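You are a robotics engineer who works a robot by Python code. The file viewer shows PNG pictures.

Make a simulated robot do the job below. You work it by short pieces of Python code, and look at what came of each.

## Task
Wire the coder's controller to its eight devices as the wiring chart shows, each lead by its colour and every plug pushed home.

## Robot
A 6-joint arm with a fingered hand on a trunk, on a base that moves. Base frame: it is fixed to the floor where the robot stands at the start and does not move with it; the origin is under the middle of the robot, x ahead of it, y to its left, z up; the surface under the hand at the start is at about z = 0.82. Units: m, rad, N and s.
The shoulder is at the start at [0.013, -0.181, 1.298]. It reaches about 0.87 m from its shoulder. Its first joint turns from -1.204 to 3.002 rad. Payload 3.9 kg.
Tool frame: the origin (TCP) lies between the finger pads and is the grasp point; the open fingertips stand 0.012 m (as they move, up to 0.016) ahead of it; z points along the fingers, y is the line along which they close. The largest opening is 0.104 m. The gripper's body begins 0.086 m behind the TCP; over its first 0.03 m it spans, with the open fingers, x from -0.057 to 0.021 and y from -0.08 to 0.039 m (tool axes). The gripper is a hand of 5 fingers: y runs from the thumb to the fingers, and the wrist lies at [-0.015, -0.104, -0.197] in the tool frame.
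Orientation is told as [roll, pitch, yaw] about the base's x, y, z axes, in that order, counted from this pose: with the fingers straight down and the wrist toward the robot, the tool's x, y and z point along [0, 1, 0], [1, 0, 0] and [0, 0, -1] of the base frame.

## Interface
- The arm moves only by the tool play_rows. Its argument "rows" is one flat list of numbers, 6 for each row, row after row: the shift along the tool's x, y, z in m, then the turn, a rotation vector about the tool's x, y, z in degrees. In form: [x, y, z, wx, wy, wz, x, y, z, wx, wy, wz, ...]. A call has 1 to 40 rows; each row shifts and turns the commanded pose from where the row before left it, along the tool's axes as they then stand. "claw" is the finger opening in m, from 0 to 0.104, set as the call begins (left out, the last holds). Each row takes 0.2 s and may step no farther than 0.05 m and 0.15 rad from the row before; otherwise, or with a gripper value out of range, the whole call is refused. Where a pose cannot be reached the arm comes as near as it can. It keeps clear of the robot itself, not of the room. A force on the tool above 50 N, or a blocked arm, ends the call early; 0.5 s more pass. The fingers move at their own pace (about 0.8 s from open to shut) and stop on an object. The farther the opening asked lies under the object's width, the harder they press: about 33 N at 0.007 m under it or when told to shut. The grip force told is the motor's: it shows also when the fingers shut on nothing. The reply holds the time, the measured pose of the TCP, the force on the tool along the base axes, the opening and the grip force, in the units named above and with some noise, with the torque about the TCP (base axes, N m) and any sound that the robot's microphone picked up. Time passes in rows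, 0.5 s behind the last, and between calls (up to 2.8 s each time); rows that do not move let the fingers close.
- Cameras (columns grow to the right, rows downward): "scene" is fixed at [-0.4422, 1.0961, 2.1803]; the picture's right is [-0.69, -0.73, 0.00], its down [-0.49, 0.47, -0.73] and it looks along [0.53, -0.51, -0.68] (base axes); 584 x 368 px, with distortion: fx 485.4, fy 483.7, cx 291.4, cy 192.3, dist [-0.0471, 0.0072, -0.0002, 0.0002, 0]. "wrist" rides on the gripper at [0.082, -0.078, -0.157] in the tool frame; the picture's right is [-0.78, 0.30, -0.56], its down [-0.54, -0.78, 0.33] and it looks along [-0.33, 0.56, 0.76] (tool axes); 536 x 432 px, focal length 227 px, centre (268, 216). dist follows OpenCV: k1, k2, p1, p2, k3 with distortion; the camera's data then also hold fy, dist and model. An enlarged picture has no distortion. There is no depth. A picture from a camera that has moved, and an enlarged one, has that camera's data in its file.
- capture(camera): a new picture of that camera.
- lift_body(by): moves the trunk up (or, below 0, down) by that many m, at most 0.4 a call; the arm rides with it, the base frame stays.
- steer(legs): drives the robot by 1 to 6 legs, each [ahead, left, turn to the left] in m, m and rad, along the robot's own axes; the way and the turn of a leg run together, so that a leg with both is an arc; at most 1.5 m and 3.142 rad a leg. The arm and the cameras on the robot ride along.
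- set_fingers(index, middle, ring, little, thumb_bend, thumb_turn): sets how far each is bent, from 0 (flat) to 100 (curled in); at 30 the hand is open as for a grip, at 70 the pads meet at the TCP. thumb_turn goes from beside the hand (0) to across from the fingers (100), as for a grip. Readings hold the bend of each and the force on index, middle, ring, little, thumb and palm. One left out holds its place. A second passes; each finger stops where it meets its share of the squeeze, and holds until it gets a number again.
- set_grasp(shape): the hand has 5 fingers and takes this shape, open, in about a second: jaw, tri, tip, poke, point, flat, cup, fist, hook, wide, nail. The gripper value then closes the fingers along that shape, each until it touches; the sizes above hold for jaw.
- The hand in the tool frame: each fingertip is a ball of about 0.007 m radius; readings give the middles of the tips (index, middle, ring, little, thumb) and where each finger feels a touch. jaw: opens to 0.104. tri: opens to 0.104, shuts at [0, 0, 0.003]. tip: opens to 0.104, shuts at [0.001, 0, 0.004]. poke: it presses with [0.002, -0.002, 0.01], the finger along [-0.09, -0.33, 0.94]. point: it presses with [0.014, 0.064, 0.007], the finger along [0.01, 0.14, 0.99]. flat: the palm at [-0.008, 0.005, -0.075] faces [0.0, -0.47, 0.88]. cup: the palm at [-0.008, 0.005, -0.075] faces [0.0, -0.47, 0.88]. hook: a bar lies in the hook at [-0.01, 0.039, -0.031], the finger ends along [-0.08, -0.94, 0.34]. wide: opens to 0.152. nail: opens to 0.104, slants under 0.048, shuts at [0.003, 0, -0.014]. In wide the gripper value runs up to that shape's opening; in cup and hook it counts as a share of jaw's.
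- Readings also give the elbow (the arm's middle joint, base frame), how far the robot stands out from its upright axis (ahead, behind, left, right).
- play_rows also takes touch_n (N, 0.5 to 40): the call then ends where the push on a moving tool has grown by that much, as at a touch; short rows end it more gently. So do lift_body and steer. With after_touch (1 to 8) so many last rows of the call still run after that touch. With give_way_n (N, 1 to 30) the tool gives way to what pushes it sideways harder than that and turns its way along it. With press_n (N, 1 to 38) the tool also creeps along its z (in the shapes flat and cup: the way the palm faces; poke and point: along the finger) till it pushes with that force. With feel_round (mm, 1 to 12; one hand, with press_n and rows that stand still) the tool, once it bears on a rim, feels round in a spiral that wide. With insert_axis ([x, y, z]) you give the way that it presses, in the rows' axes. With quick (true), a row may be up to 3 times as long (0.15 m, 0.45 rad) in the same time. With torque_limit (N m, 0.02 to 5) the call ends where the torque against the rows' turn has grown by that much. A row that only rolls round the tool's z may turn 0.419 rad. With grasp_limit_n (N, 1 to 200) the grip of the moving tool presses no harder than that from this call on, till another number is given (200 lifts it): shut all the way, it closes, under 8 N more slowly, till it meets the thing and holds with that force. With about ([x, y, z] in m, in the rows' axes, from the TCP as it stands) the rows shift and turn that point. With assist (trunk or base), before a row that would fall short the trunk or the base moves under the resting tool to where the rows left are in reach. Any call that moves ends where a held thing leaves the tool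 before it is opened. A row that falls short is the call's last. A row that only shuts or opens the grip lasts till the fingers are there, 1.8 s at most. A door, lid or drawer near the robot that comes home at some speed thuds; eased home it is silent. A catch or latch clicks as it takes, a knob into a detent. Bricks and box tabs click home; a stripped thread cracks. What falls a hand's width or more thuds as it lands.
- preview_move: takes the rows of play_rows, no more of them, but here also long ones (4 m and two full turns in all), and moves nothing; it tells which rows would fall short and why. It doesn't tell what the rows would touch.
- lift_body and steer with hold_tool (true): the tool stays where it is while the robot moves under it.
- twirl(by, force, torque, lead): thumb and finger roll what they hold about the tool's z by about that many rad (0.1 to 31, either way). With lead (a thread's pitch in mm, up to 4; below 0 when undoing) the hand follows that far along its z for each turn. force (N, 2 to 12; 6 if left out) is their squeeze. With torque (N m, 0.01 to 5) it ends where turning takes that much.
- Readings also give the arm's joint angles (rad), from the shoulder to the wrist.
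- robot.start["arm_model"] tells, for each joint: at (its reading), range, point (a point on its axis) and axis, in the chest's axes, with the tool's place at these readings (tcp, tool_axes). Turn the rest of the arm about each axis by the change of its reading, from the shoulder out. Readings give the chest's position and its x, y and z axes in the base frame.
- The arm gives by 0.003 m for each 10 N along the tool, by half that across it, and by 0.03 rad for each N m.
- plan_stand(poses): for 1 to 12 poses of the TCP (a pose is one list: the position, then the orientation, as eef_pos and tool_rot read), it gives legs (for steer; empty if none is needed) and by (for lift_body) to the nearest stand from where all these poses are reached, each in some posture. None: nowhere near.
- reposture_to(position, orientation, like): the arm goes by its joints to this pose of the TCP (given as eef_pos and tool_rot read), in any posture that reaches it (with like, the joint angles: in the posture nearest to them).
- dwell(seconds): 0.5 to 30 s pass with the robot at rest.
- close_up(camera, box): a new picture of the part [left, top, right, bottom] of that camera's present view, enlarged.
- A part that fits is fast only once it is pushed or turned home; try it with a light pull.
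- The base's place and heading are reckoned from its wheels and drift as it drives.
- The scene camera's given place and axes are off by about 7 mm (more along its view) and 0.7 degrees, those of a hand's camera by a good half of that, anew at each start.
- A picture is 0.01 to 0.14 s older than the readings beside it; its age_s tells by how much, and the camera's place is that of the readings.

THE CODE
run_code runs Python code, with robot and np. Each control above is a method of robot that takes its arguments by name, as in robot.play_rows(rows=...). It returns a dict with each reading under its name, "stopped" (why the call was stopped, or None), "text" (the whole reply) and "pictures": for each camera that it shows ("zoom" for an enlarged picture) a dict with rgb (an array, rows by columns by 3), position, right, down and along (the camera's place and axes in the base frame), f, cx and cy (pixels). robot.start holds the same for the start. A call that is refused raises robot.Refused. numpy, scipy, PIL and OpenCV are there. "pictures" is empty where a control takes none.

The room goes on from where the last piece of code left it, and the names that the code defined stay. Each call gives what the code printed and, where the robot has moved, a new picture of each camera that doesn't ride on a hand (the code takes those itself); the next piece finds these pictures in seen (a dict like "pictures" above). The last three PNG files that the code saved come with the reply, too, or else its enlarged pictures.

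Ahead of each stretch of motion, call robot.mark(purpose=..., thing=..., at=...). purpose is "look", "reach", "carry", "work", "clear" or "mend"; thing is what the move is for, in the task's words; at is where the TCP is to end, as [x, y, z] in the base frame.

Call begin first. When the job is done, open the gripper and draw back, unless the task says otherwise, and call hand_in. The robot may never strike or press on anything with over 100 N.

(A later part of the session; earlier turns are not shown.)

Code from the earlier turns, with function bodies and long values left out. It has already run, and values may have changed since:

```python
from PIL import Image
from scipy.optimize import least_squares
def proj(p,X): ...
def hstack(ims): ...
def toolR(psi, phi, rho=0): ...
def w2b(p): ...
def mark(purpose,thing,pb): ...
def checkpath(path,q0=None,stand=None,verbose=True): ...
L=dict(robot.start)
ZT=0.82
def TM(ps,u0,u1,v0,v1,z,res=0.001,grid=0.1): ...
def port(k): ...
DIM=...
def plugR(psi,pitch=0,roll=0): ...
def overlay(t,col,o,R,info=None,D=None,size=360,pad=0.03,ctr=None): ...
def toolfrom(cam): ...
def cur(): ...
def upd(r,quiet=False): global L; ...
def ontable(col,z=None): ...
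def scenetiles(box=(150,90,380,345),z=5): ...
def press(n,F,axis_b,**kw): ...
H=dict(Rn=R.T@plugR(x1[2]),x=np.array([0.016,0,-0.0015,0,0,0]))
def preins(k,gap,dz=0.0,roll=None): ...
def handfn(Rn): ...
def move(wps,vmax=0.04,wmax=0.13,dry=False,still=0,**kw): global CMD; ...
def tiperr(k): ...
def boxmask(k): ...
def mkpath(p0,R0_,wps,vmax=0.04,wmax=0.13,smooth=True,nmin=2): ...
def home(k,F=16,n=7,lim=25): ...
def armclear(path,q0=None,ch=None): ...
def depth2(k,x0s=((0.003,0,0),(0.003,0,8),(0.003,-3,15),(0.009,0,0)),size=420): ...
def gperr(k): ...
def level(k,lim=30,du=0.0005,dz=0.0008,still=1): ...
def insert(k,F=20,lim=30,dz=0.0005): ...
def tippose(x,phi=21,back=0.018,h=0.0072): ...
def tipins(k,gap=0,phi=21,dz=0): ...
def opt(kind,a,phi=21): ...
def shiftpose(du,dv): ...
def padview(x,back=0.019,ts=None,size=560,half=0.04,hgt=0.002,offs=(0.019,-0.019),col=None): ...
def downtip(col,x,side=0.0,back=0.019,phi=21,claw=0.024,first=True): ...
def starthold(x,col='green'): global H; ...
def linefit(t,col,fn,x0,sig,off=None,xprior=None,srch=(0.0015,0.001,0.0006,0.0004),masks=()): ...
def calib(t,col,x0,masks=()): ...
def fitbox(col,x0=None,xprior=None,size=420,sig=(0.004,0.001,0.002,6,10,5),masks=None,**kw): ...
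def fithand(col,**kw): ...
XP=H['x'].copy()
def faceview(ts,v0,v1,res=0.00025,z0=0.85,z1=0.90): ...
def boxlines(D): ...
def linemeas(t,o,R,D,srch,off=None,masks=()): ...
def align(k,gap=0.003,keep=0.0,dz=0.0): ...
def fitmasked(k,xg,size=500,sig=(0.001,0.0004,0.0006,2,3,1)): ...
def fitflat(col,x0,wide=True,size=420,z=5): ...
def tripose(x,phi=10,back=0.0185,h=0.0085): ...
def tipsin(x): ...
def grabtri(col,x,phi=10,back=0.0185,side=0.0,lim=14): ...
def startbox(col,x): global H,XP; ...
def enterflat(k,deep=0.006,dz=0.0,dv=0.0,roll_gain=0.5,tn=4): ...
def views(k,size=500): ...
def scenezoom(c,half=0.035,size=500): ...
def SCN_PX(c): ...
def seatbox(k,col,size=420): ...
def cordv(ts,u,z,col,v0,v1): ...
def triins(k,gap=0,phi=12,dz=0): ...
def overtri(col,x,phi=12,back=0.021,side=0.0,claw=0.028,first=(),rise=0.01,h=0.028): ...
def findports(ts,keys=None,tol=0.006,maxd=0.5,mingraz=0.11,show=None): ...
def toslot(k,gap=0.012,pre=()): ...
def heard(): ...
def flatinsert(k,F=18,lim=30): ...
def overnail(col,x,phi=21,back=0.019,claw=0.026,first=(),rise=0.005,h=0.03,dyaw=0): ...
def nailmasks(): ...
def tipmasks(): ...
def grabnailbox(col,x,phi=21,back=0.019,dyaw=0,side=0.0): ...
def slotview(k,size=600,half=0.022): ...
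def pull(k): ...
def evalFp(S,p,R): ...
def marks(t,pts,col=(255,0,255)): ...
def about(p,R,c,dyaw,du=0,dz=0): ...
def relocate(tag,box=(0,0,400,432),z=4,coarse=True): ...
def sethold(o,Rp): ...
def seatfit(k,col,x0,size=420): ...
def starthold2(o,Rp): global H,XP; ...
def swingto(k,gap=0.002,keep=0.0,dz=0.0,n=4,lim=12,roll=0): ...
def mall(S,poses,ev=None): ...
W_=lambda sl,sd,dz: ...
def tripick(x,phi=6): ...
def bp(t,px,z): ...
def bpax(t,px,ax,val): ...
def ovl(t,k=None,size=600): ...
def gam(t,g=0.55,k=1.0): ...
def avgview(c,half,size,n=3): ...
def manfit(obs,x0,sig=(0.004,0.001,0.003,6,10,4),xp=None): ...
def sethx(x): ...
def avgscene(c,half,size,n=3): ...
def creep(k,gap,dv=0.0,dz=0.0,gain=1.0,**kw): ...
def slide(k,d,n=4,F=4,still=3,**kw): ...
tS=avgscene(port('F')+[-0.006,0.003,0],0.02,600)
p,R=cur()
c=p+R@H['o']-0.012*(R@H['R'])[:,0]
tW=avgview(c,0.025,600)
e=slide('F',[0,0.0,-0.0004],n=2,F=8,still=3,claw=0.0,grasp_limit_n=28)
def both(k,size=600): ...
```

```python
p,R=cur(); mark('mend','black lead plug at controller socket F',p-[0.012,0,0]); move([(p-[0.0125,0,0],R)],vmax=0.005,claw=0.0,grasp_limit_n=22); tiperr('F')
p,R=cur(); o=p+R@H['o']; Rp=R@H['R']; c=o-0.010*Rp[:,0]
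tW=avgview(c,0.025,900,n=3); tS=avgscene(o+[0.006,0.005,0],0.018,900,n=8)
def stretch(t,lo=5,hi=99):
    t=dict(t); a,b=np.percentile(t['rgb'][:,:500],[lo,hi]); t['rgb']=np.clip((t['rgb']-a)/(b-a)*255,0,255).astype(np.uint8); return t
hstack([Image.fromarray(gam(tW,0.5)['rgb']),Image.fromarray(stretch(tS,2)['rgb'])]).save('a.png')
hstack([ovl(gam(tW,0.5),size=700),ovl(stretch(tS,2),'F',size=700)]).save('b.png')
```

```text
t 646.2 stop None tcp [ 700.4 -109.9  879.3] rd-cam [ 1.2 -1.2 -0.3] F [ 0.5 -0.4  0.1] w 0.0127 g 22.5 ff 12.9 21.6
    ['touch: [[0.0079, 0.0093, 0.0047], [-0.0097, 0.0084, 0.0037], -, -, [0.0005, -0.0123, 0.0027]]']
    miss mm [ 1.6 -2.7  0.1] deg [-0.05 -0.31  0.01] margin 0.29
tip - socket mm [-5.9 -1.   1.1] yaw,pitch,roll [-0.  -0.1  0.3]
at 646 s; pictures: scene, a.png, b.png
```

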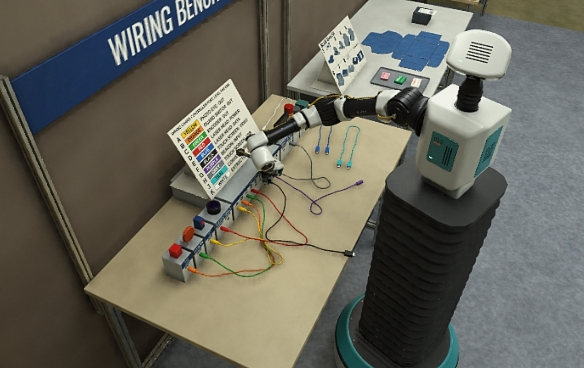

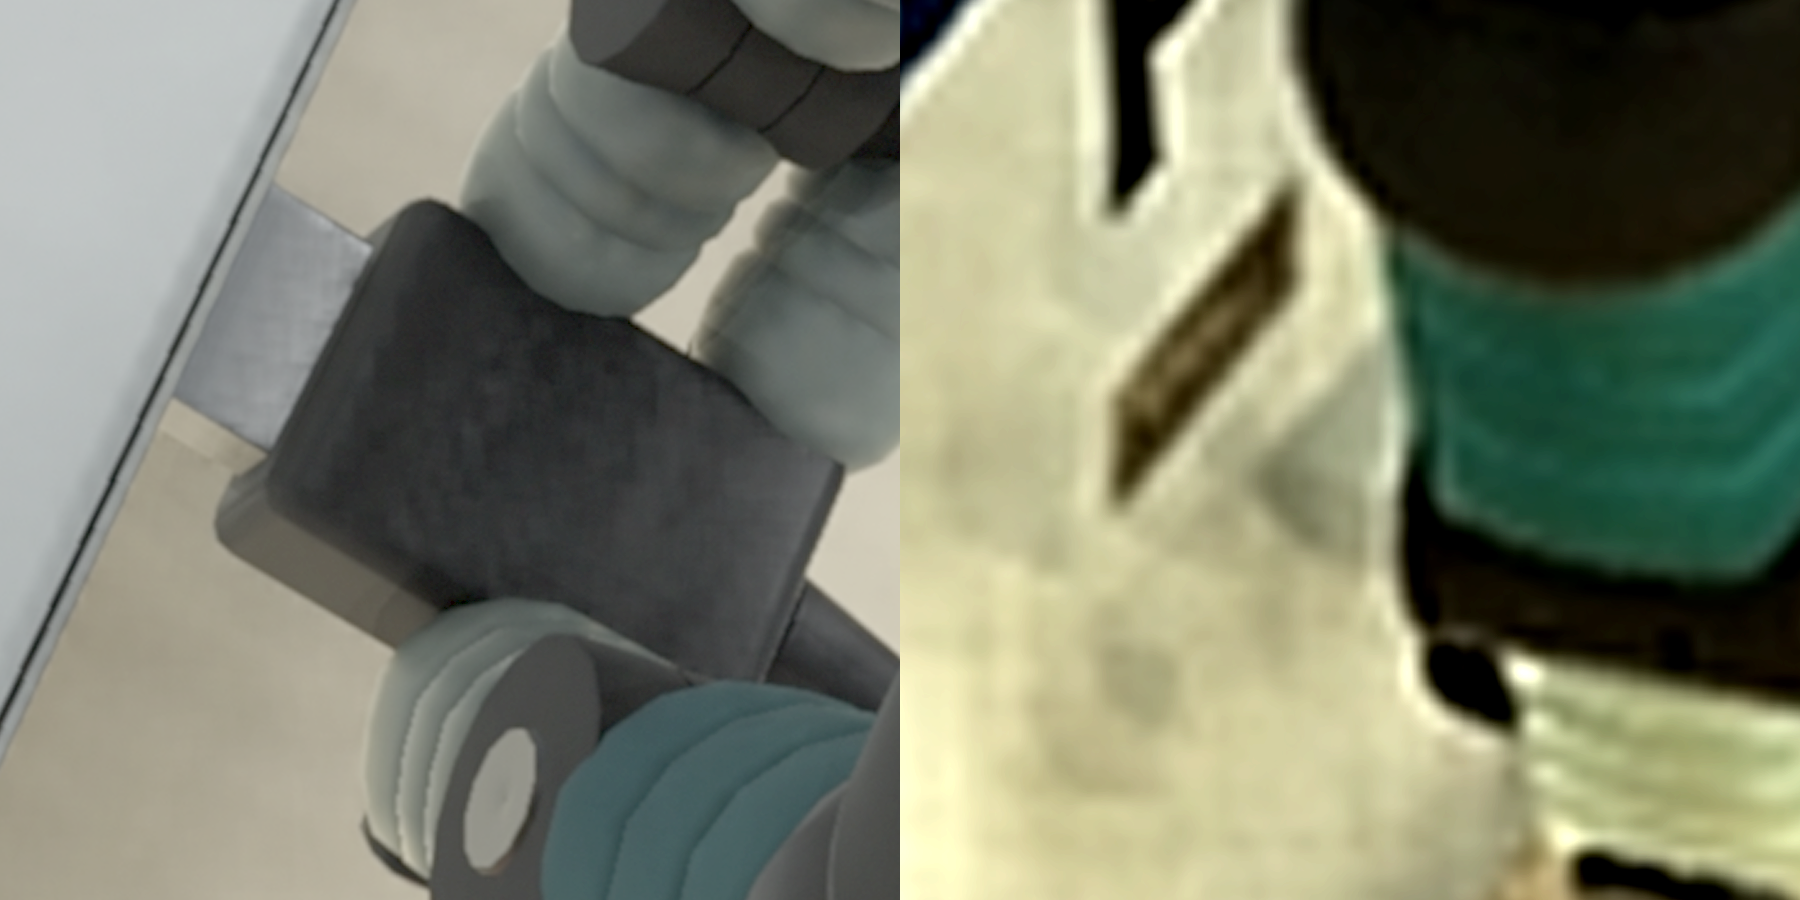

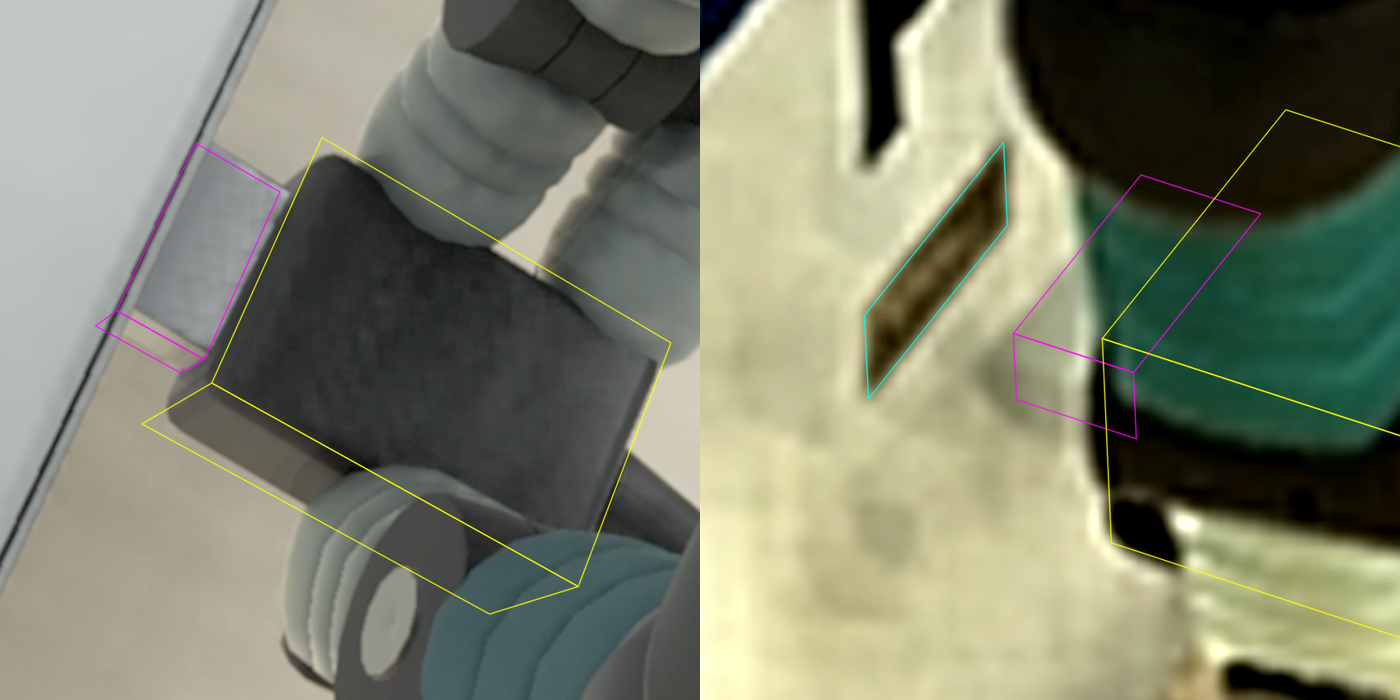

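```python
p,R=cur()
def edgeu(t,px): return [round(bpax(t,q,2,0.92)[0]*1000,1) for q in px]
print('now',edgeu(tW,[(328,0),(165,365),(0,722)]))
t1=dict(tW); t1['position']=tW['position']+np.array([0.6937,-0.1073,0.8775])-p
print('pose1',edgeu(t1,[(130,0),(65,122),(0,243)]))
for i in range(5):
    c_=robot.capture(camera='wrist'); print(np.round(w2b(toolfrom(c_['pictures']['wrist'])[0])*1000,2), np.round(w2b(c_['eef_pos'])*1000,2) if 'eef_pos' in c_ else None)
print(L['text'])
```

```text
now [np.float64(736.9), np.float64(736.6), np.float64(736.5)]
pose1 [np.float64(737.8), np.float64(737.9), np.float64(738.1)]
[ 700.42 -109.87  879.26] None
[ 700.42 -109.87  879.26] None
[ 700.42 -109.87  879.26] None
[ 700.42 -109.87  879.26] None
[ 700.42 -109.87  879.26] None
time_s: 646.2
eef_pos: [0.6903, 0.1604, 0.879]
tool_rot: [0.107, 0.003, -1.144]
force: [0.6, -0.2, 0.1]
ft_torque: [-0.03, 0.0, 0.0]
gripper_width: 0.0127
grasp_force: 22.5
shape: tri
bend: [64.0, 66.0, 100.0, 100.0, 63.0, 100.0]
finger forces: [12.9, 8.8, 0.1, 0.0, 21.6, 0.0]
fingertips: [[0.0071, 0.0144, 0.0037], [-0.0095, 0.013, 0.0029], [-0.0268, -0.0039, -0.0667], [-0.0362, -0.0063, -0.0709], [0.0005, -0.0163, 0.0024]]
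touch: [[0.0079, 0.0093, 0.0047], [-0.0097, 0.0084, 0.0037], -, -, [0.0005, -0.0123, 0.0027]]
joint angles: [-0.129, 1.122, 0.0, 1.178, -2.436, 1.71, -0.668]
elbow: [0.5469, -0.0358, 1.2011]
joints allow a turn about the tool's z of: [2.793, -1.047]
trunk travel left (down, up): [-0.45, 0.007]
robot x, y, heading: [0.0701, -0.0779, 1.621]
stands out: [0.345, 0.301, 0.284, 0.666]
chest position: [0.0787, -0.1087, 1.3469]
chest axes: [[-0.0512, 0.9987, 0.0], [-0.9987, -0.0512, 0.0043], [0.0043, 0.0002, 1.0]]
at 646 s; pictures: none, as the robot has not moved
```

```python
p,R=cur(); mark('work','black lead plug into controller socket F',p+[0.014,0,0])
move([(p+[0.0105,0.0,0.0001],R)],vmax=0.002,touch_n=4,claw=0.0,grasp_limit_n=24); e=tiperr('F')
def both(k,size=600):
    tS=stretch(avgscene(port(k)+[-0.006,0.003,0],0.02,size,n=5),2,99.5); p,R=cur(); c=p+R@H['o']-0.012*(R@H['R'])[:,0]; tW=avgview(c,0.025,size,n=2)
    return hstack([Image.fromarray(tS['rgb']),ovl(tS,k,size=size),ovl(gam(tW,0.55),size=size)])
both('F').save('a.png')
```

```text
t 648.2 stop stopped in row 7: the force on the tool changed by as much as was asked; the commanded pose now lies on the row's line, as far along as the tool got tcp [ 707.3 -109.5  878.4] rd-cam [ 1.8 -2.2  0.5] F [0.2 1.  0.5] w 0.0133 g 24.1 ff 12.8 24.2
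    ['touch: [[0.01, 0.0094, 0.0047], [-0.0102, 0.0106, 0.0038], -, -, [-0.0008, -0.0122, 0.0036]]', "stopped in row 7: the force on the tool changed by as much as was asked; the commanded pose now lies on the row's line, as far along as the tool got"]
    miss mm [-3.6  0.3 -0.9] deg [-0.08  0.05 -0.09] margin 0.30
tip - socket mm [ 1.  -0.8  0.2] yaw,pitch,roll [-0.1 -0.2  0.2]
at 648 s; pictures: scene, a.png
```

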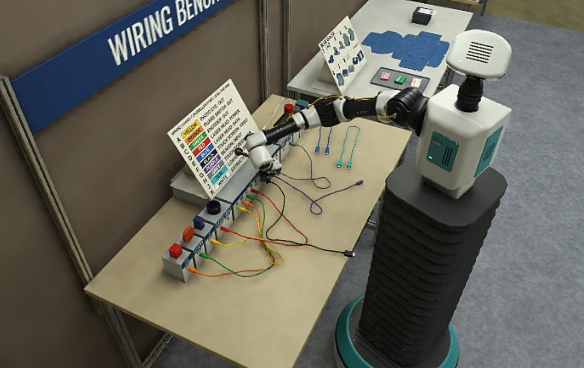

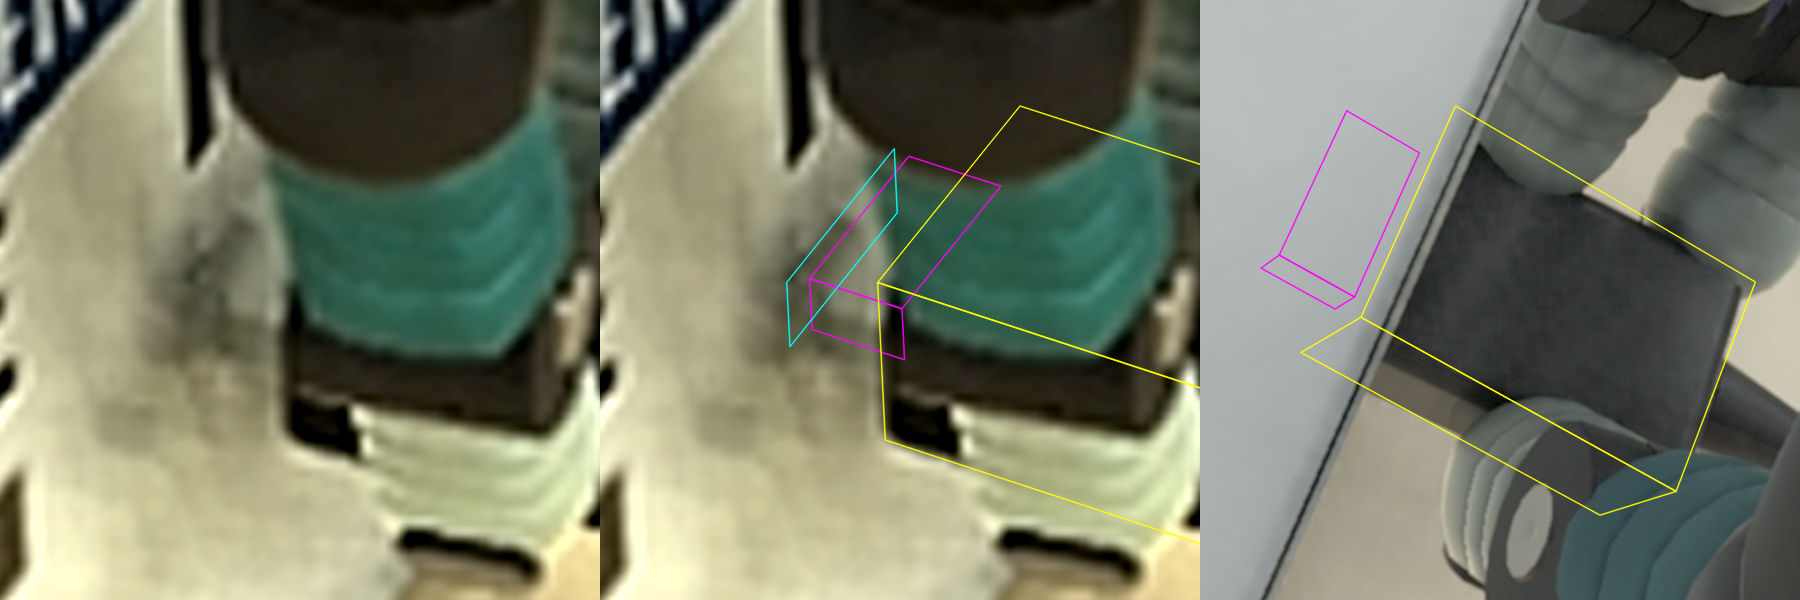

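```python
ok,e=home('F',17,6,lim=32); print(ok); both('F').save('a.png')
```

```text
t 649.9 stop None tcp [ 716.2 -108.5  877.6] rd-cam [ 0.2 -4.1  0.8] F [-8.9 -3.1  1.1] w 0.0104 g 31.9 ff 20.4 29.1
    ['mean force: [-6.97, -4.07, 0.97]', 'touch: [[0.0103, 0.0075, 0.0025], [-0.0057, 0.0113, 0.0077], -, -, [-0.0014, -0.0111, 0.0027]]']
tip - socket mm [ 9.9  0.2 -0.8] yaw,pitch,roll [-0.2 -0.4  0.3]
False
at 650 s; pictures: scene, a.png
```

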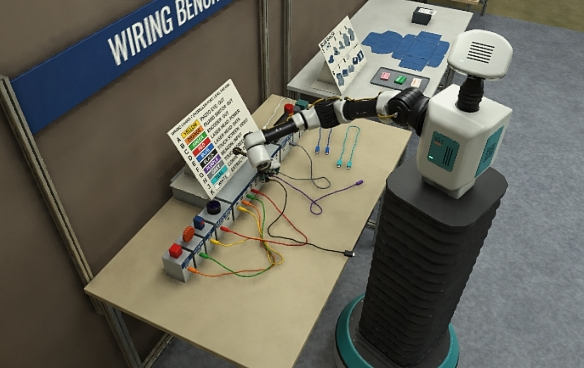

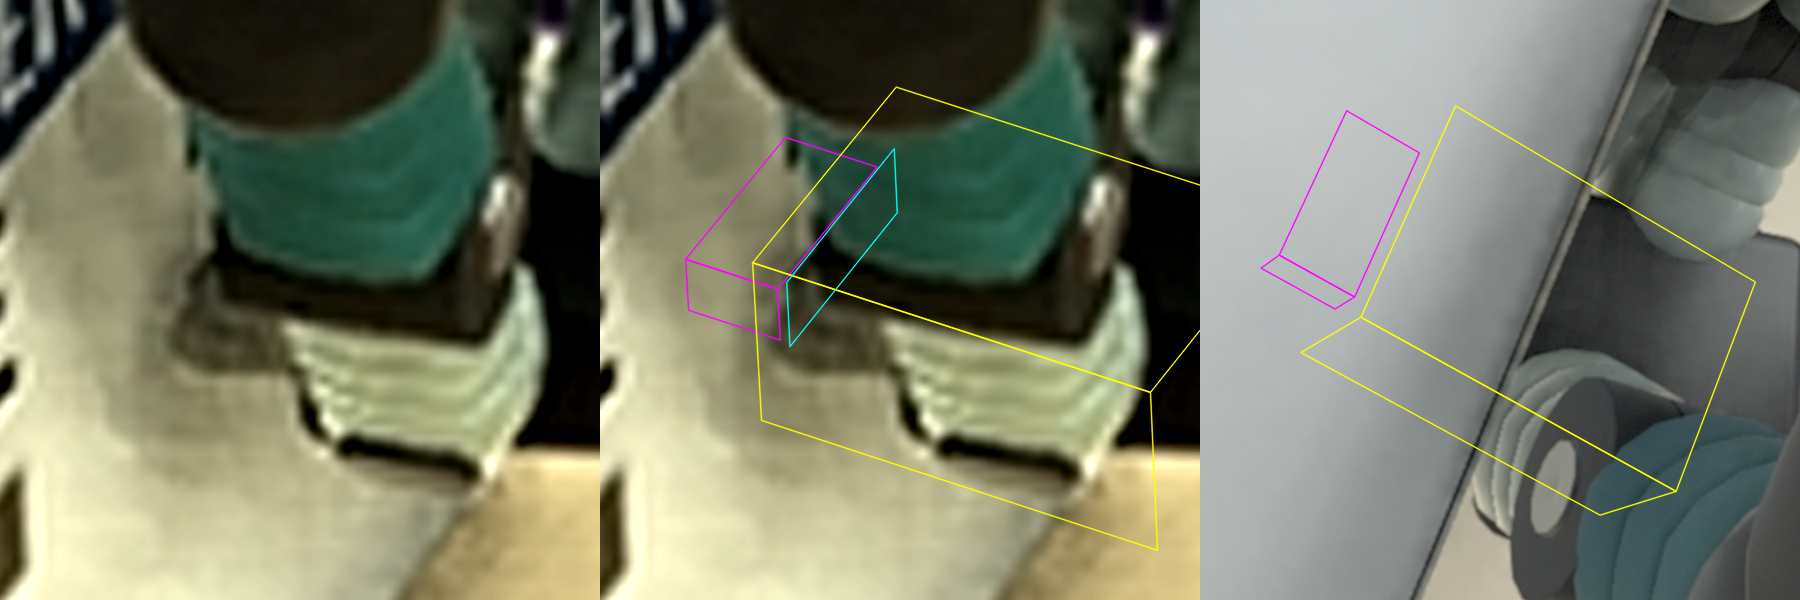

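```python
c=port('F')+[-0.03,-0.005,0]; tW=avgview(c,0.035,800,n=2); tS=avgscene(c,0.04,800,n=3)
hstack([Image.fromarray(gam(tW,0.5)['rgb']),Image.fromarray(gam(tS,0.8)['rgb'])]).save('a.png'); print(L['fingertips'],L['finger forces'])
```

```text
[[0.0108, 0.0099, 0.0026], [-0.0042, 0.012, 0.0026], [-0.0268, -0.0039, -0.0667], [-0.0362, -0.0063, -0.0709], [-0.0016, -0.0123, 0.0012]] [20.4, 13.9, 0.0, 0.0, 29.1, 0.0]
at 650 s; pictures: a.png
```

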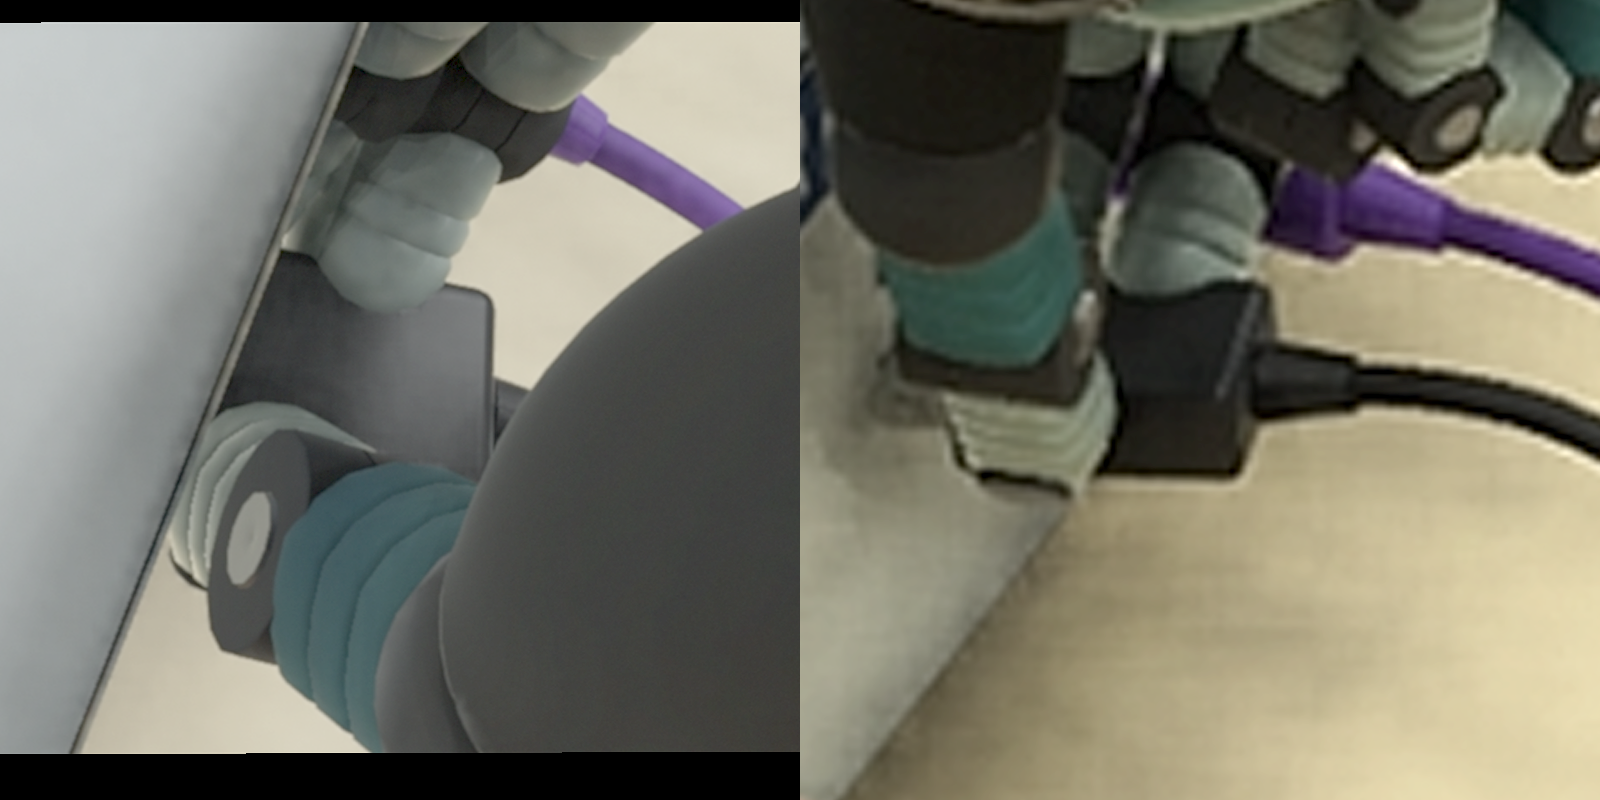

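```python
p,R=cur(); mark('mend','black lead plug swivelled in the fingers',np.array([0.665,-0.095,0.875]))
move([(p+[-0.02,0.002,0],R,0.008),(np.array([0.668,-0.097,0.872]),R,0.012)],claw=0.0,grasp_limit_n=18)
p,R=cur(); c=p+R@np.array([0.003,0,0.008]); tW=avgview(c,0.03,800,n=2)
ts=scenetiles()
hstack([Image.fromarray(gam(tW,0.5)['rgb']),Image.fromarray(np.array(TM(ts,0.22,0.80,-0.35,0.35,0.825,res=0.0008)))]).save('a.png'); print(L['fingertips'],L['finger forces'])
```

```text
t 651.7 stop None tcp [670.1 -96.3 872.8] rd-cam [ 1.6 -3.5 -1. ] F [ 0.3  0.5 -0.7] w 0.0123 g 18.3 ff 10.4 16.5
    ['touch: [[0.0094, 0.0091, 0.0034], [-0.0081, 0.0083, 0.0043], -, -, [0.002, -0.0118, 0.0024]]']
    miss mm [2.1 0.7 0.8] deg [ 0.12 -0.01 -0.02] margin 0.24
[[0.0095, 0.0133, 0.004], [-0.0089, 0.0109, 0.003], [-0.0268, -0.0039, -0.0667], [-0.0362, -0.0063, -0.0709], [0.0018, -0.0131, 0.0021]] [10.4, 6.0, 0.0, 0.1, 16.5, 0.1]
at 652 s; pictures: scene, a.png
```

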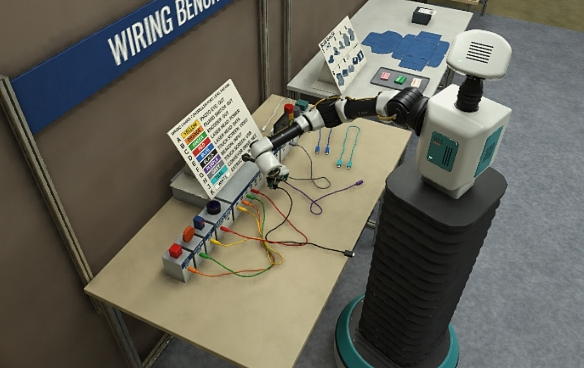

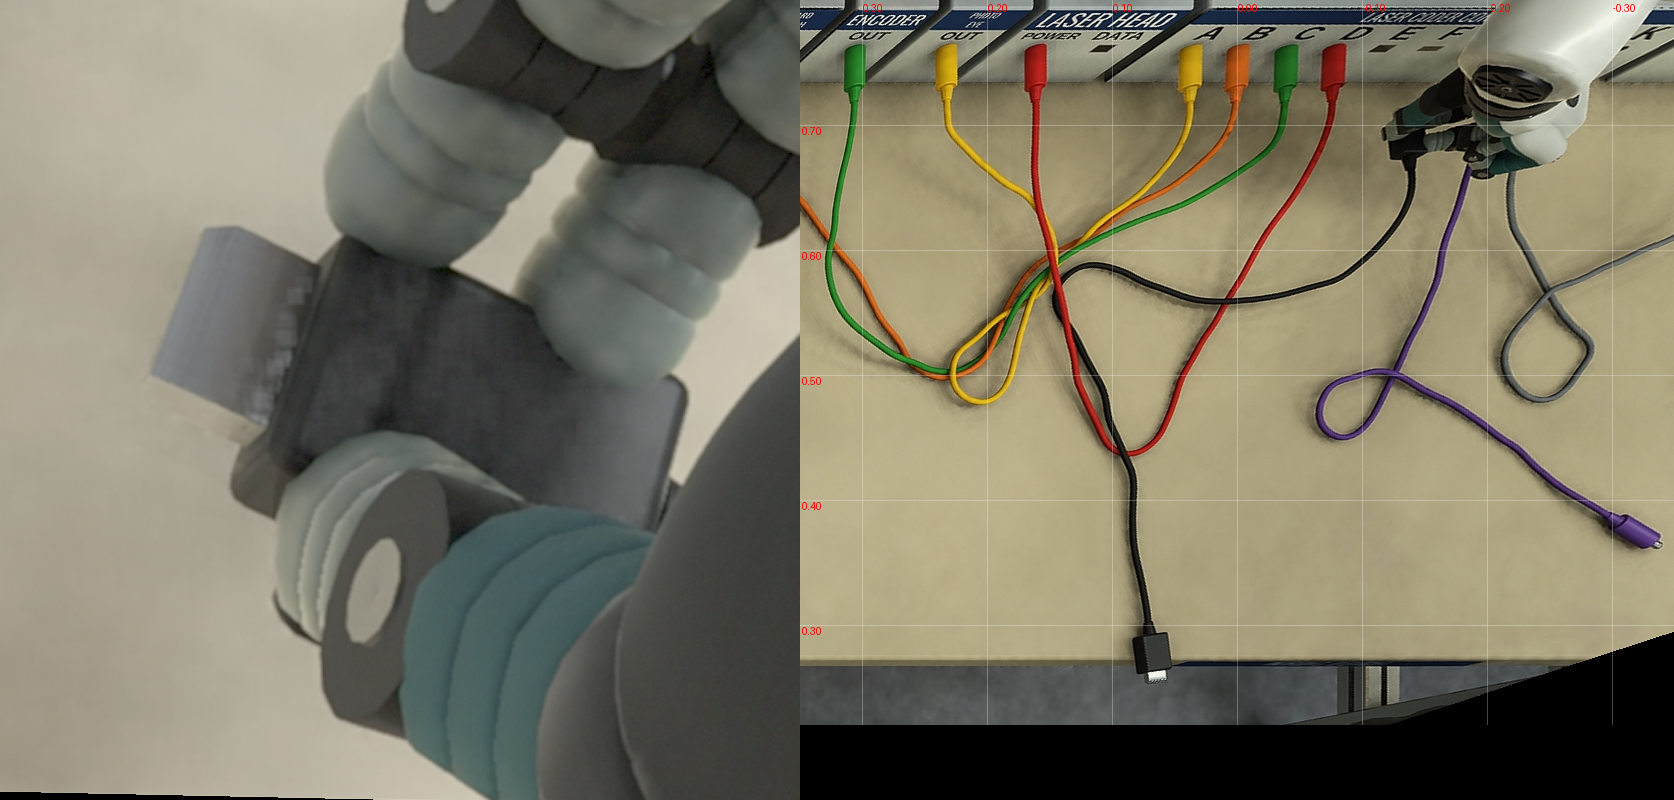

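```python
R2=toolR(0,2.5); pd=np.array([0.664,-0.089,0.8375])
print(checkpath(mkpath(*cur(),[(pd,R2)]),verbose=False)[:3], armclear([(pd,R2),(pd-[0,0,0.007],R2)]))
mark('mend','black lead plug, laid down for a deeper grip',pd)
move([(pd+[0,0,0.008],R2,0.012),(pd,R2,0.004)],touch_n=3)
upd(robot.play_rows(rows=[0.]*6,claw=0.028))
p,R=cur(); x,im=fitflat('black',np.array([p[0]+0.0125,p[1],0]),wide=True,size=600); tipsin(x); im.save('a.png')
```

```text
arm clearance 0.052 ('cam', array([ 0.739, -0.011,  0.999]))
(np.float64(0.23799618132979394), np.float64(8.423957772181e-06), np.float64(1.1565439671119466)) 0.05191974632496412
t 653.9 stop None tcp [664.5 -90.5 835.8] rd-cam [ 2.5 -2.6  1. ] F [-0.9  0.  -0.8] w 0.0126 g 18.5 ff 9.3 15.8
    ['touch: [[0.0091, 0.008, 0.0028], [-0.0095, 0.0084, 0.0051], -, -, [0.0005, -0.0119, 0.003]]']
    miss mm [ 0.5 -1.5 -1.7] deg [-0.04 -0.3   0.49] margin 0.23
t 655.2 stop None tcp [665.1 -90.4 836.4] rd-cam [ 1.6 -2.5  0.6] F [ 1.1 -0.4  0.2] w 0.0295 g 0.1 ff 0.1 0.0
    ['mean force: [-0.03, 0.07, -0.03]']
flat fit [680.5 -94.6 -13.8] n 84 good 58 rms 0.16 6
   tips [array([ -1.6, -18. ,  12.4]), array([-19.9, -20.8,  11.9]), array([-22. ,  21.2,  13.2])] [0.1, 0.0, 0.0, 0.0, 0.0, 0.0]
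at 655 s; pictures: scene, a.png
```

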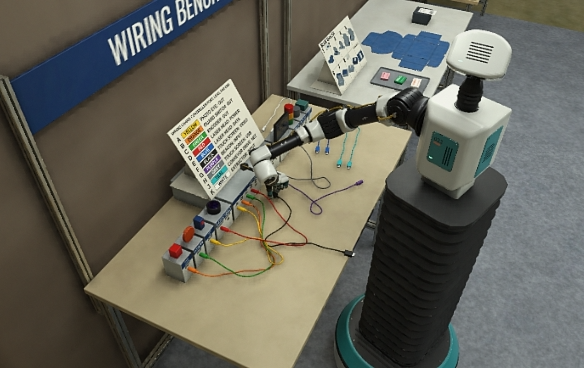

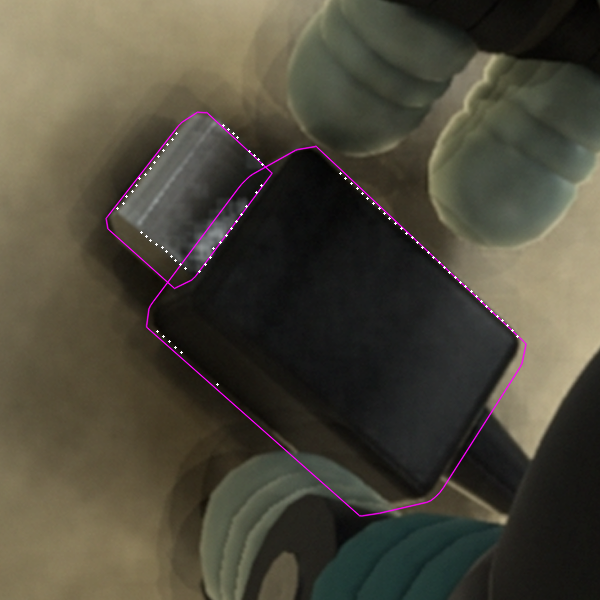

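```python
xK=x.copy(); pg,Rg=tripose(xK,2.0,0.0205,h=0.0075); mark('reach','black lead plug',pg)
move([(pg+[0,0,0.003],Rg,0.004),(pg,Rg,0.003)],wmax=0.08)
press(4,3,[0,0,-1]); tipsin(xK)
x,im=fitflat('black',xK,wide=False,size=600); tipsin(x); im.save('a.png')
```

```text
t 656.6 stop None tcp [661.9 -89.5 833.2] rd-cam [ 0.3 -1.9 -1.3] F [-0.5  0.2 -0.5] w 0.0301 g 0.1 ff 0.0 0.0
    miss mm [1.  0.3 1.6] deg [-0.17 -0.04  0.28] margin 0.19
t 657.9 stop None tcp [661.5 -91.1 831.6] rd-cam [ 1.1 -2.1  0.3] F [0.2 0.2 5.1] w 0.0273 g 0.2 ff 0.1 2.8
    ['mean force: [0.01, -0.02, 2.44]', 'touch: [-, [-0.0137, 0.0184, 0.0109], -, -, [0.004, -0.0228, 0.0118]]']
   tips [array([ -9.6, -22.4,   7.6]), array([-27.7, -22.4,   7.3]), array([-19.2,  18.7,   7.7])] [0.1, 1.2, 0.0, 0.1, 2.8, 0.1]
flat fit [680.5 -97.8 -16.8] n 71 good 51 rms 0.18 7
   tips [array([ -9.2, -19.8,   7.6]), array([-27.3, -20.7,   7.3]), array([-20.9,  20.7,   7.7])] [0.1, 1.2, 0.0, 0.1, 2.8, 0.1]
at 658 s; pictures: scene, a.png
```

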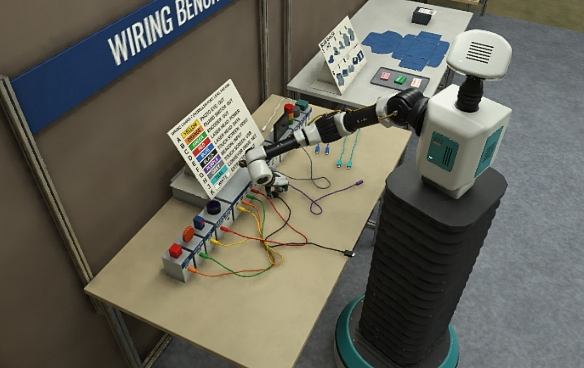

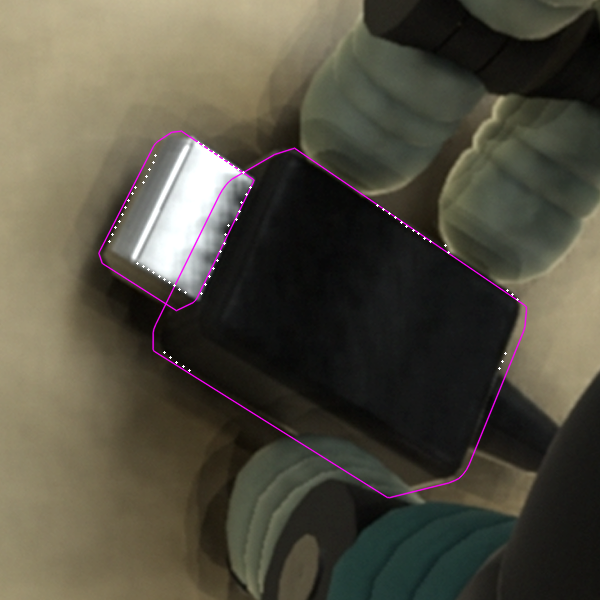

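```python
p,R=cur(); A=plugR(x[2]); d=R.T@(-0.0016*A[:,0])
upd(robot.play_rows(rows=[float(q) for q in np.r_[d,0,0,0]]+[0.]*6,press_n=2,insert_axis=[float(q) for q in R.T@np.array([0,0,-1.])]))
press(7,3,[0,0,-1],claw=0.0,grasp_limit_n=24)
p,R=cur(); c=np.r_[x[:2],ZT+0.007]-0.011*A[:,0]; tW=avgview(c,0.025,900)
Image.fromarray(gam(tW,0.5)['rgb']).save('a.png'); tipsin(x)
```

```text
t 658.8 stop None tcp [660.  -89.2 831.9] rd-cam [ 0.3 -3.4  1.1] F [-0.2 -0.7  2.6] w 0.0296 g 0.1 ff 0.0 0.0
    ['touch: [-, [-0.0122, 0.0206, 0.0125], -, -, -]']
t 660.8 stop None tcp [660.  -88.9 831.5] rd-cam [ 0.3 -3.4  1.1] F [ 0.7 -0.5  3.8] w 0.013 g 23.7 ff 11.5 25.1
    ['mean force: [0.33, -0.16, 2.63]', 'touch: [[0.009, 0.0105, 0.0048], [-0.0102, 0.01, 0.0047], -, -, [0.0006, -0.0118, 0.0039]]']
   tips [array([-12. , -11.7,   7.4]), array([-31. , -12.2,   6.7]), array([-24.4,  18.6,   7.5])] [11.5, 13.4, 0.0, 0.0, 25.1, 0.1]
at 661 s; pictures: scene, a.png
```

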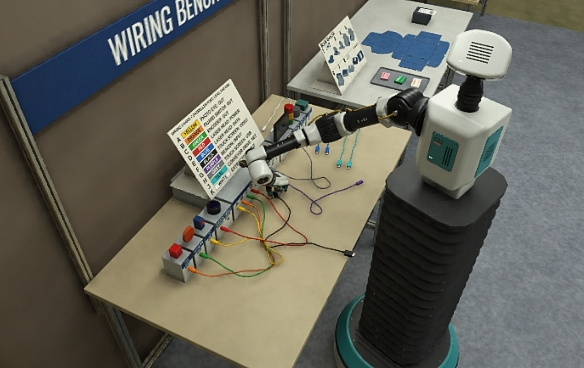

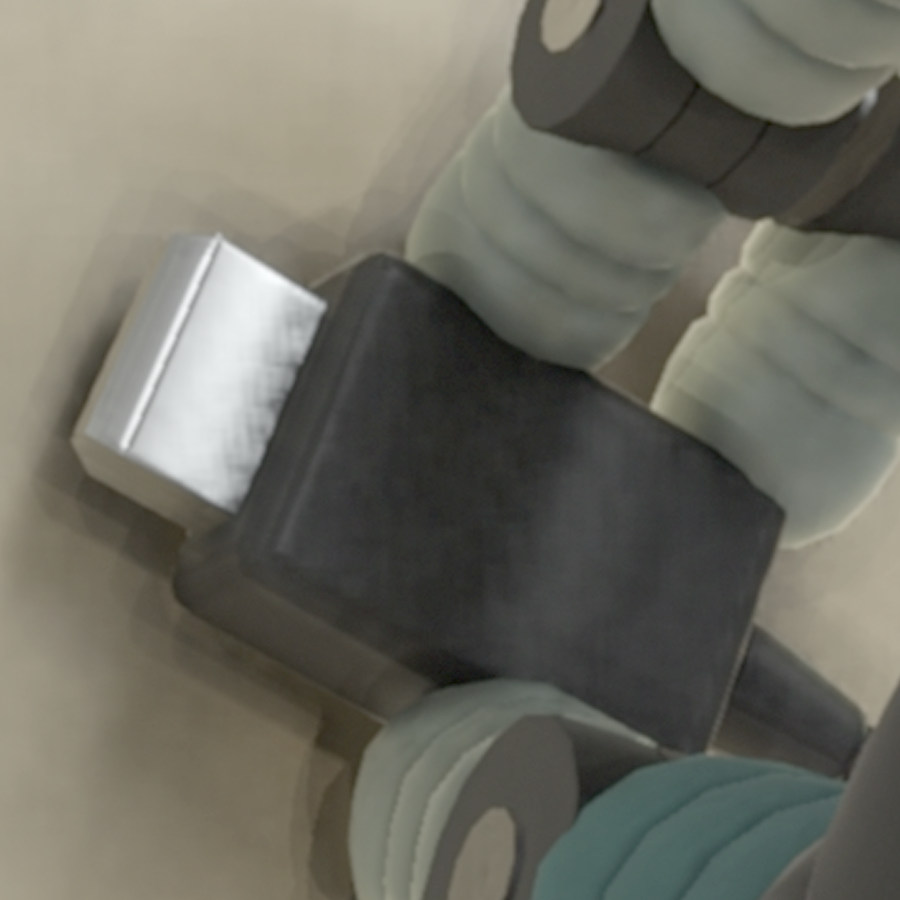

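```python
def boxobs(D):
    w,h,tw,th,Lb,Lt=D['w']/2,D['h']/2,D['tw']/2,D['th']/2,D['Lb'],D['Lt']
    return dict(far=([0,-w+0.0002,h-0.0008],[-0.03,-w+0.0002,h-0.0008]),near=([0,w-0.0001,-h+0.0008],[-0.03,w-0.0001,-h+0.0008]),rear=([-Lb+0.0001,-w,h-0.001],[-Lb+0.0001,w,h-0.001]),
      tfar=([0,-tw,th],[0.007,-tw,th]),tnear=([0,tw,th],[0.007,tw,th]),tbot=([0,tw,-th],[0.007,tw,-th]),root=([0,-tw,th],[0,tw,th]),taper=([Lt-0.002,-tw,th],[Lt-0.002,tw,th]),tfront=([Lt,-tw,th-0.0008],[Lt,tw,th-0.0008]))
pts=dict(tfar=[(222,237),(322,303)],tnear=[(128,452),(232,511)],tbot=[(95,478),(183,528)],root=[(325,308),(238,510)],taper=[(218,240),(125,448)],tfront=[(172,240),(82,432)],far=[(400,260),(590,372),(645,405),(778,507)],rear=[(783,520),(752,622),(708,750)],near=[(185,606),(385,722)])
def lres(t,o,Rp,D,pts):
    r=[]; bo=boxobs(D); pxm=t['f']/np.linalg.norm(o-t['position'])
    for k,px in pts.items():
        P=proj(t,np.array(bo[k])@Rp.T+o); T=P[1]-P[0]; N=np.array([T[1],-T[0]])/np.linalg.norm(T); r+=list((np.array(px)-P[0])@N/pxm/0.0001)
    return np.array(r)
def res(z):
    D=dict(DIM['black'],w=z[3],tw=z[4],Lb=z[5],Lt=z[6],th=z[7],h=z[10]); return np.r_[lres(tW,np.array([z[0],z[1],ZT+z[10]/2]),plugR(z[2],z[8],z[9]),D,pts),z[8]/0.5,z[9]/0.5,(z[10]-0.0139)/0.0005,(z[7]-0.0045)/0.0003]
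so=least_squares(res,[0.68,-0.094,-14,0.02,0.0139,0.03,0.009,0.0045,0,0,0.0139],x_scale='jac'); z=so.x; print((z*[1000,1000,1,1000,1000,1000,1000,1000,1,1,1000]).round(2),so.fun.round(1))
```

```text
[681.35 -93.23 -14.23  18.93  13.58  28.94   9.13   4.87   0.54   0.66  14.25] [-0.3  1.9 -0.2 -1.   1.5  1.1 -0.   0.1  0.7  1.1 -0.3 -1.4  0.1  3.   3.6 -5.2 -2.2  0.6  1.5  1.2  0.3  1.1  1.3  0.7  1.2]
at 661 s; pictures: none, as the robot has not moved
```

```python
DIM['black'].update(w=0.0195,tw=0.0136,th=0.0046,Lt=0.0091,Lb=0.0293)
def res(z): return lres(tW,np.array([z[0],z[1],ZT+0.00695]),plugR(z[2]),DIM['black'],dict(pts,far=[(590,372),(645,405)]))
so=least_squares(res,[0.68,-0.094,-14],x_scale='jac'); xK=so.x; print((xK*[1000,1000,1]).round(2),so.fun.round(1))
def handpic(col,c,half=0.027,size=700):
    t=avgview(c,half,size,n=2); m=np.median(t['rgb'])
    return gam(t,0.55) if col=='black' else t
def startbox2(col,x):
    global H,XP
    p,R=cur(); fn=ontable(col,ZT+0.00695); o,Rp=fn(x); c=o-0.011*Rp[:,0]; t=handpic(col,c); off={}
    for s in (0.0008,0.0005,0.0004):
        M,pxm=linemeas(t,o,Rp,DIM[col],s,off,tipmasks())
        for k,(X,E,N) in M.items(): off[k]=off.get(k,0)+float(np.median(((E-proj(t,X@Rp.T+o))@N)/pxm))
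    print({k:(round(v*1000,2),len(M[k][0]) if k in M else 0) for k,v in off.items()})
    tp=np.array(L['fingertips']); mid=(tp[4]+(tp[0]+tp[1])/2)/2 if L['shape']=='tri' else tp[[0,4]].mean(0); d=Rp.T@(o-(p+R@mid))
    info=dict(E=np.vstack([m[1] for m in M.values()]),n=sum(len(m[0]) for m in M.values()))
    H=dict(Rn=R.T@Rp,mid=mid,x=np.r_[d,0,0,0],off=off,o=R.T@(o-p),R=R.T@Rp,col=col,info=info,n0=info['n'],ref=t,refpose=(p,R)); XP=H['x'].copy(); print('in hand mm',(d*1000).round(1))
    return overlay(t,col,o,Rp,info,size=600,pad=0.024)
startbox2('black',xK).save('a.png')
```

```text
[681.32 -93.36 -13.79] [-1.1  1.9 -1.6 -1.6  1.8  1.9  1.4  1.   1.9  1.8  0.9 -0.8 -0.5 -0.3 -4.3 -1.7 -0.9  2.2 -0.2]
{'tipfar': (-0.01, 10), 'tipnear': (-0.07, 10), 'tipfront': (-0.22, 14), 'front': (-0.1, 14), 'far': (-0.17, 5), 'near': (0.01, 14)}
in hand mm [22.5 -0.  -0.3]
at 661 s; pictures: a.png
```

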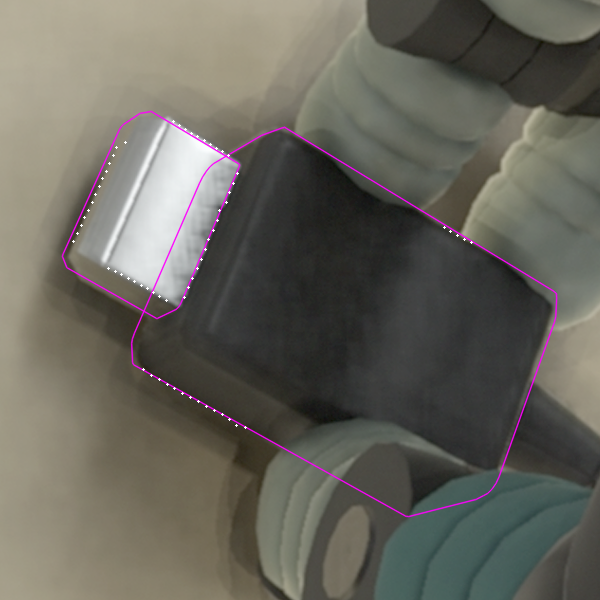

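```python
RDM=np.array([0.001,-0.0024,0.0001])
def dev(): return 0.5*((w2b(L['eef_pos'])-cur()[0])-RDM)
def tipavg(k):
    p,R=cur(); e=p+R@H['o']+(R@H['R'])[:,0]*DIM[H['col']]['Lt']-port(k)+dev(); print('   averaged tip - socket',(e*1000).round(1)); return e
def fitbox2(k=None,size=600,sig=(0.002,0.0006,0.0008,3,3,2)):
    col=H['col']; fn,mid=handfn(H['Rn']); x0=H['x']; o,R=fn(x0); c=o-0.011*R[:,0]; t=handpic(col,c)
    mk=tipmasks()+([boxmask(k)] if k else []); x,info=linefit(t,col,fn,x0,sig,H['off'],xprior=XP,masks=mk,srch=(0.001,0.0006,0.0004)); o,Rp=fn(x); p,Rt=cur(); H.update(x=x,o=Rt.T@(o-p),R=Rt.T@Rp,info=info,t=t)
    print('in hand: ahead,left,up mm',(x[:3]*1000).round(1),'yaw,pitch,roll',x[3:].round(1),'n',info['n'],'good',info['good'],'rms %.2f'%info['rms'],list(info['rr']))
    return overlay(t,col,o,Rp,info,size=size,pad=0.024)
p,R=cur(); p2,R2=preins('F',0.015); mark('carry','black lead plug to controller socket F',p2)
print(checkpath(mkpath(p,R,[(p2,R2),preins('F',-0.014)]),verbose=False)[:3]); armclear([(p2,R2),preins('F',-0.014)])
move([(p+[0,0,0.012],R,0.006),(p2+[-0.014,0.005,-0.006],R2,0.012),(p2,R2,0.006)],wmax=0.08)
im=fitbox2('F'); tiperr('F'); tipavg('F'); p,R=cur(); tS=stretch(avgscene(p+R@H['o']+[0.008,0.005,0],0.02,700,n=6),2,99.5)
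hstack([im.resize((700,700)),ovl(tS,'F',size=700)]).save('a.png')
```

```text
(np.float64(0.19669266304903443), np.float64(7.614173604339543e-06), np.float64(1.1554717953390006))
   arm clearance 0.036 ('cam', array([ 0.793, -0.03 ,  1.042]))
t 663.1 stop None tcp [ 689.5 -110.   872.2] rd-cam [ 0.8 -1.6  0.4] F [ 0.4  0.1 -0.1] w 0.0129 g 24.0 ff 11.5 22.7
    ['touch: [[0.0087, 0.0102, 0.0042], [-0.0091, 0.0101, 0.0031], -, -, [-0.0009, -0.0114, 0.003]]']
    miss mm [ 0.4 -0.8 -2.2] deg [ 0.24  0.32 -0.33] margin 0.18
in hand: ahead,left,up mm [21.7  0.1 -0.1] yaw,pitch,roll [-2.1 -5.1 -0.5] n 67 good 49 rms 0.16 ['tipfar', 'tipnear', 'tipfront', 'front', 'far', 'near']
tip - socket mm [-15.6  -2.   -5. ] yaw,pitch,roll [-2.4 -5.5 -0.2]
   averaged tip - socket [-15.8  -1.6  -4.8]
at 663 s; pictures: scene, a.png
```

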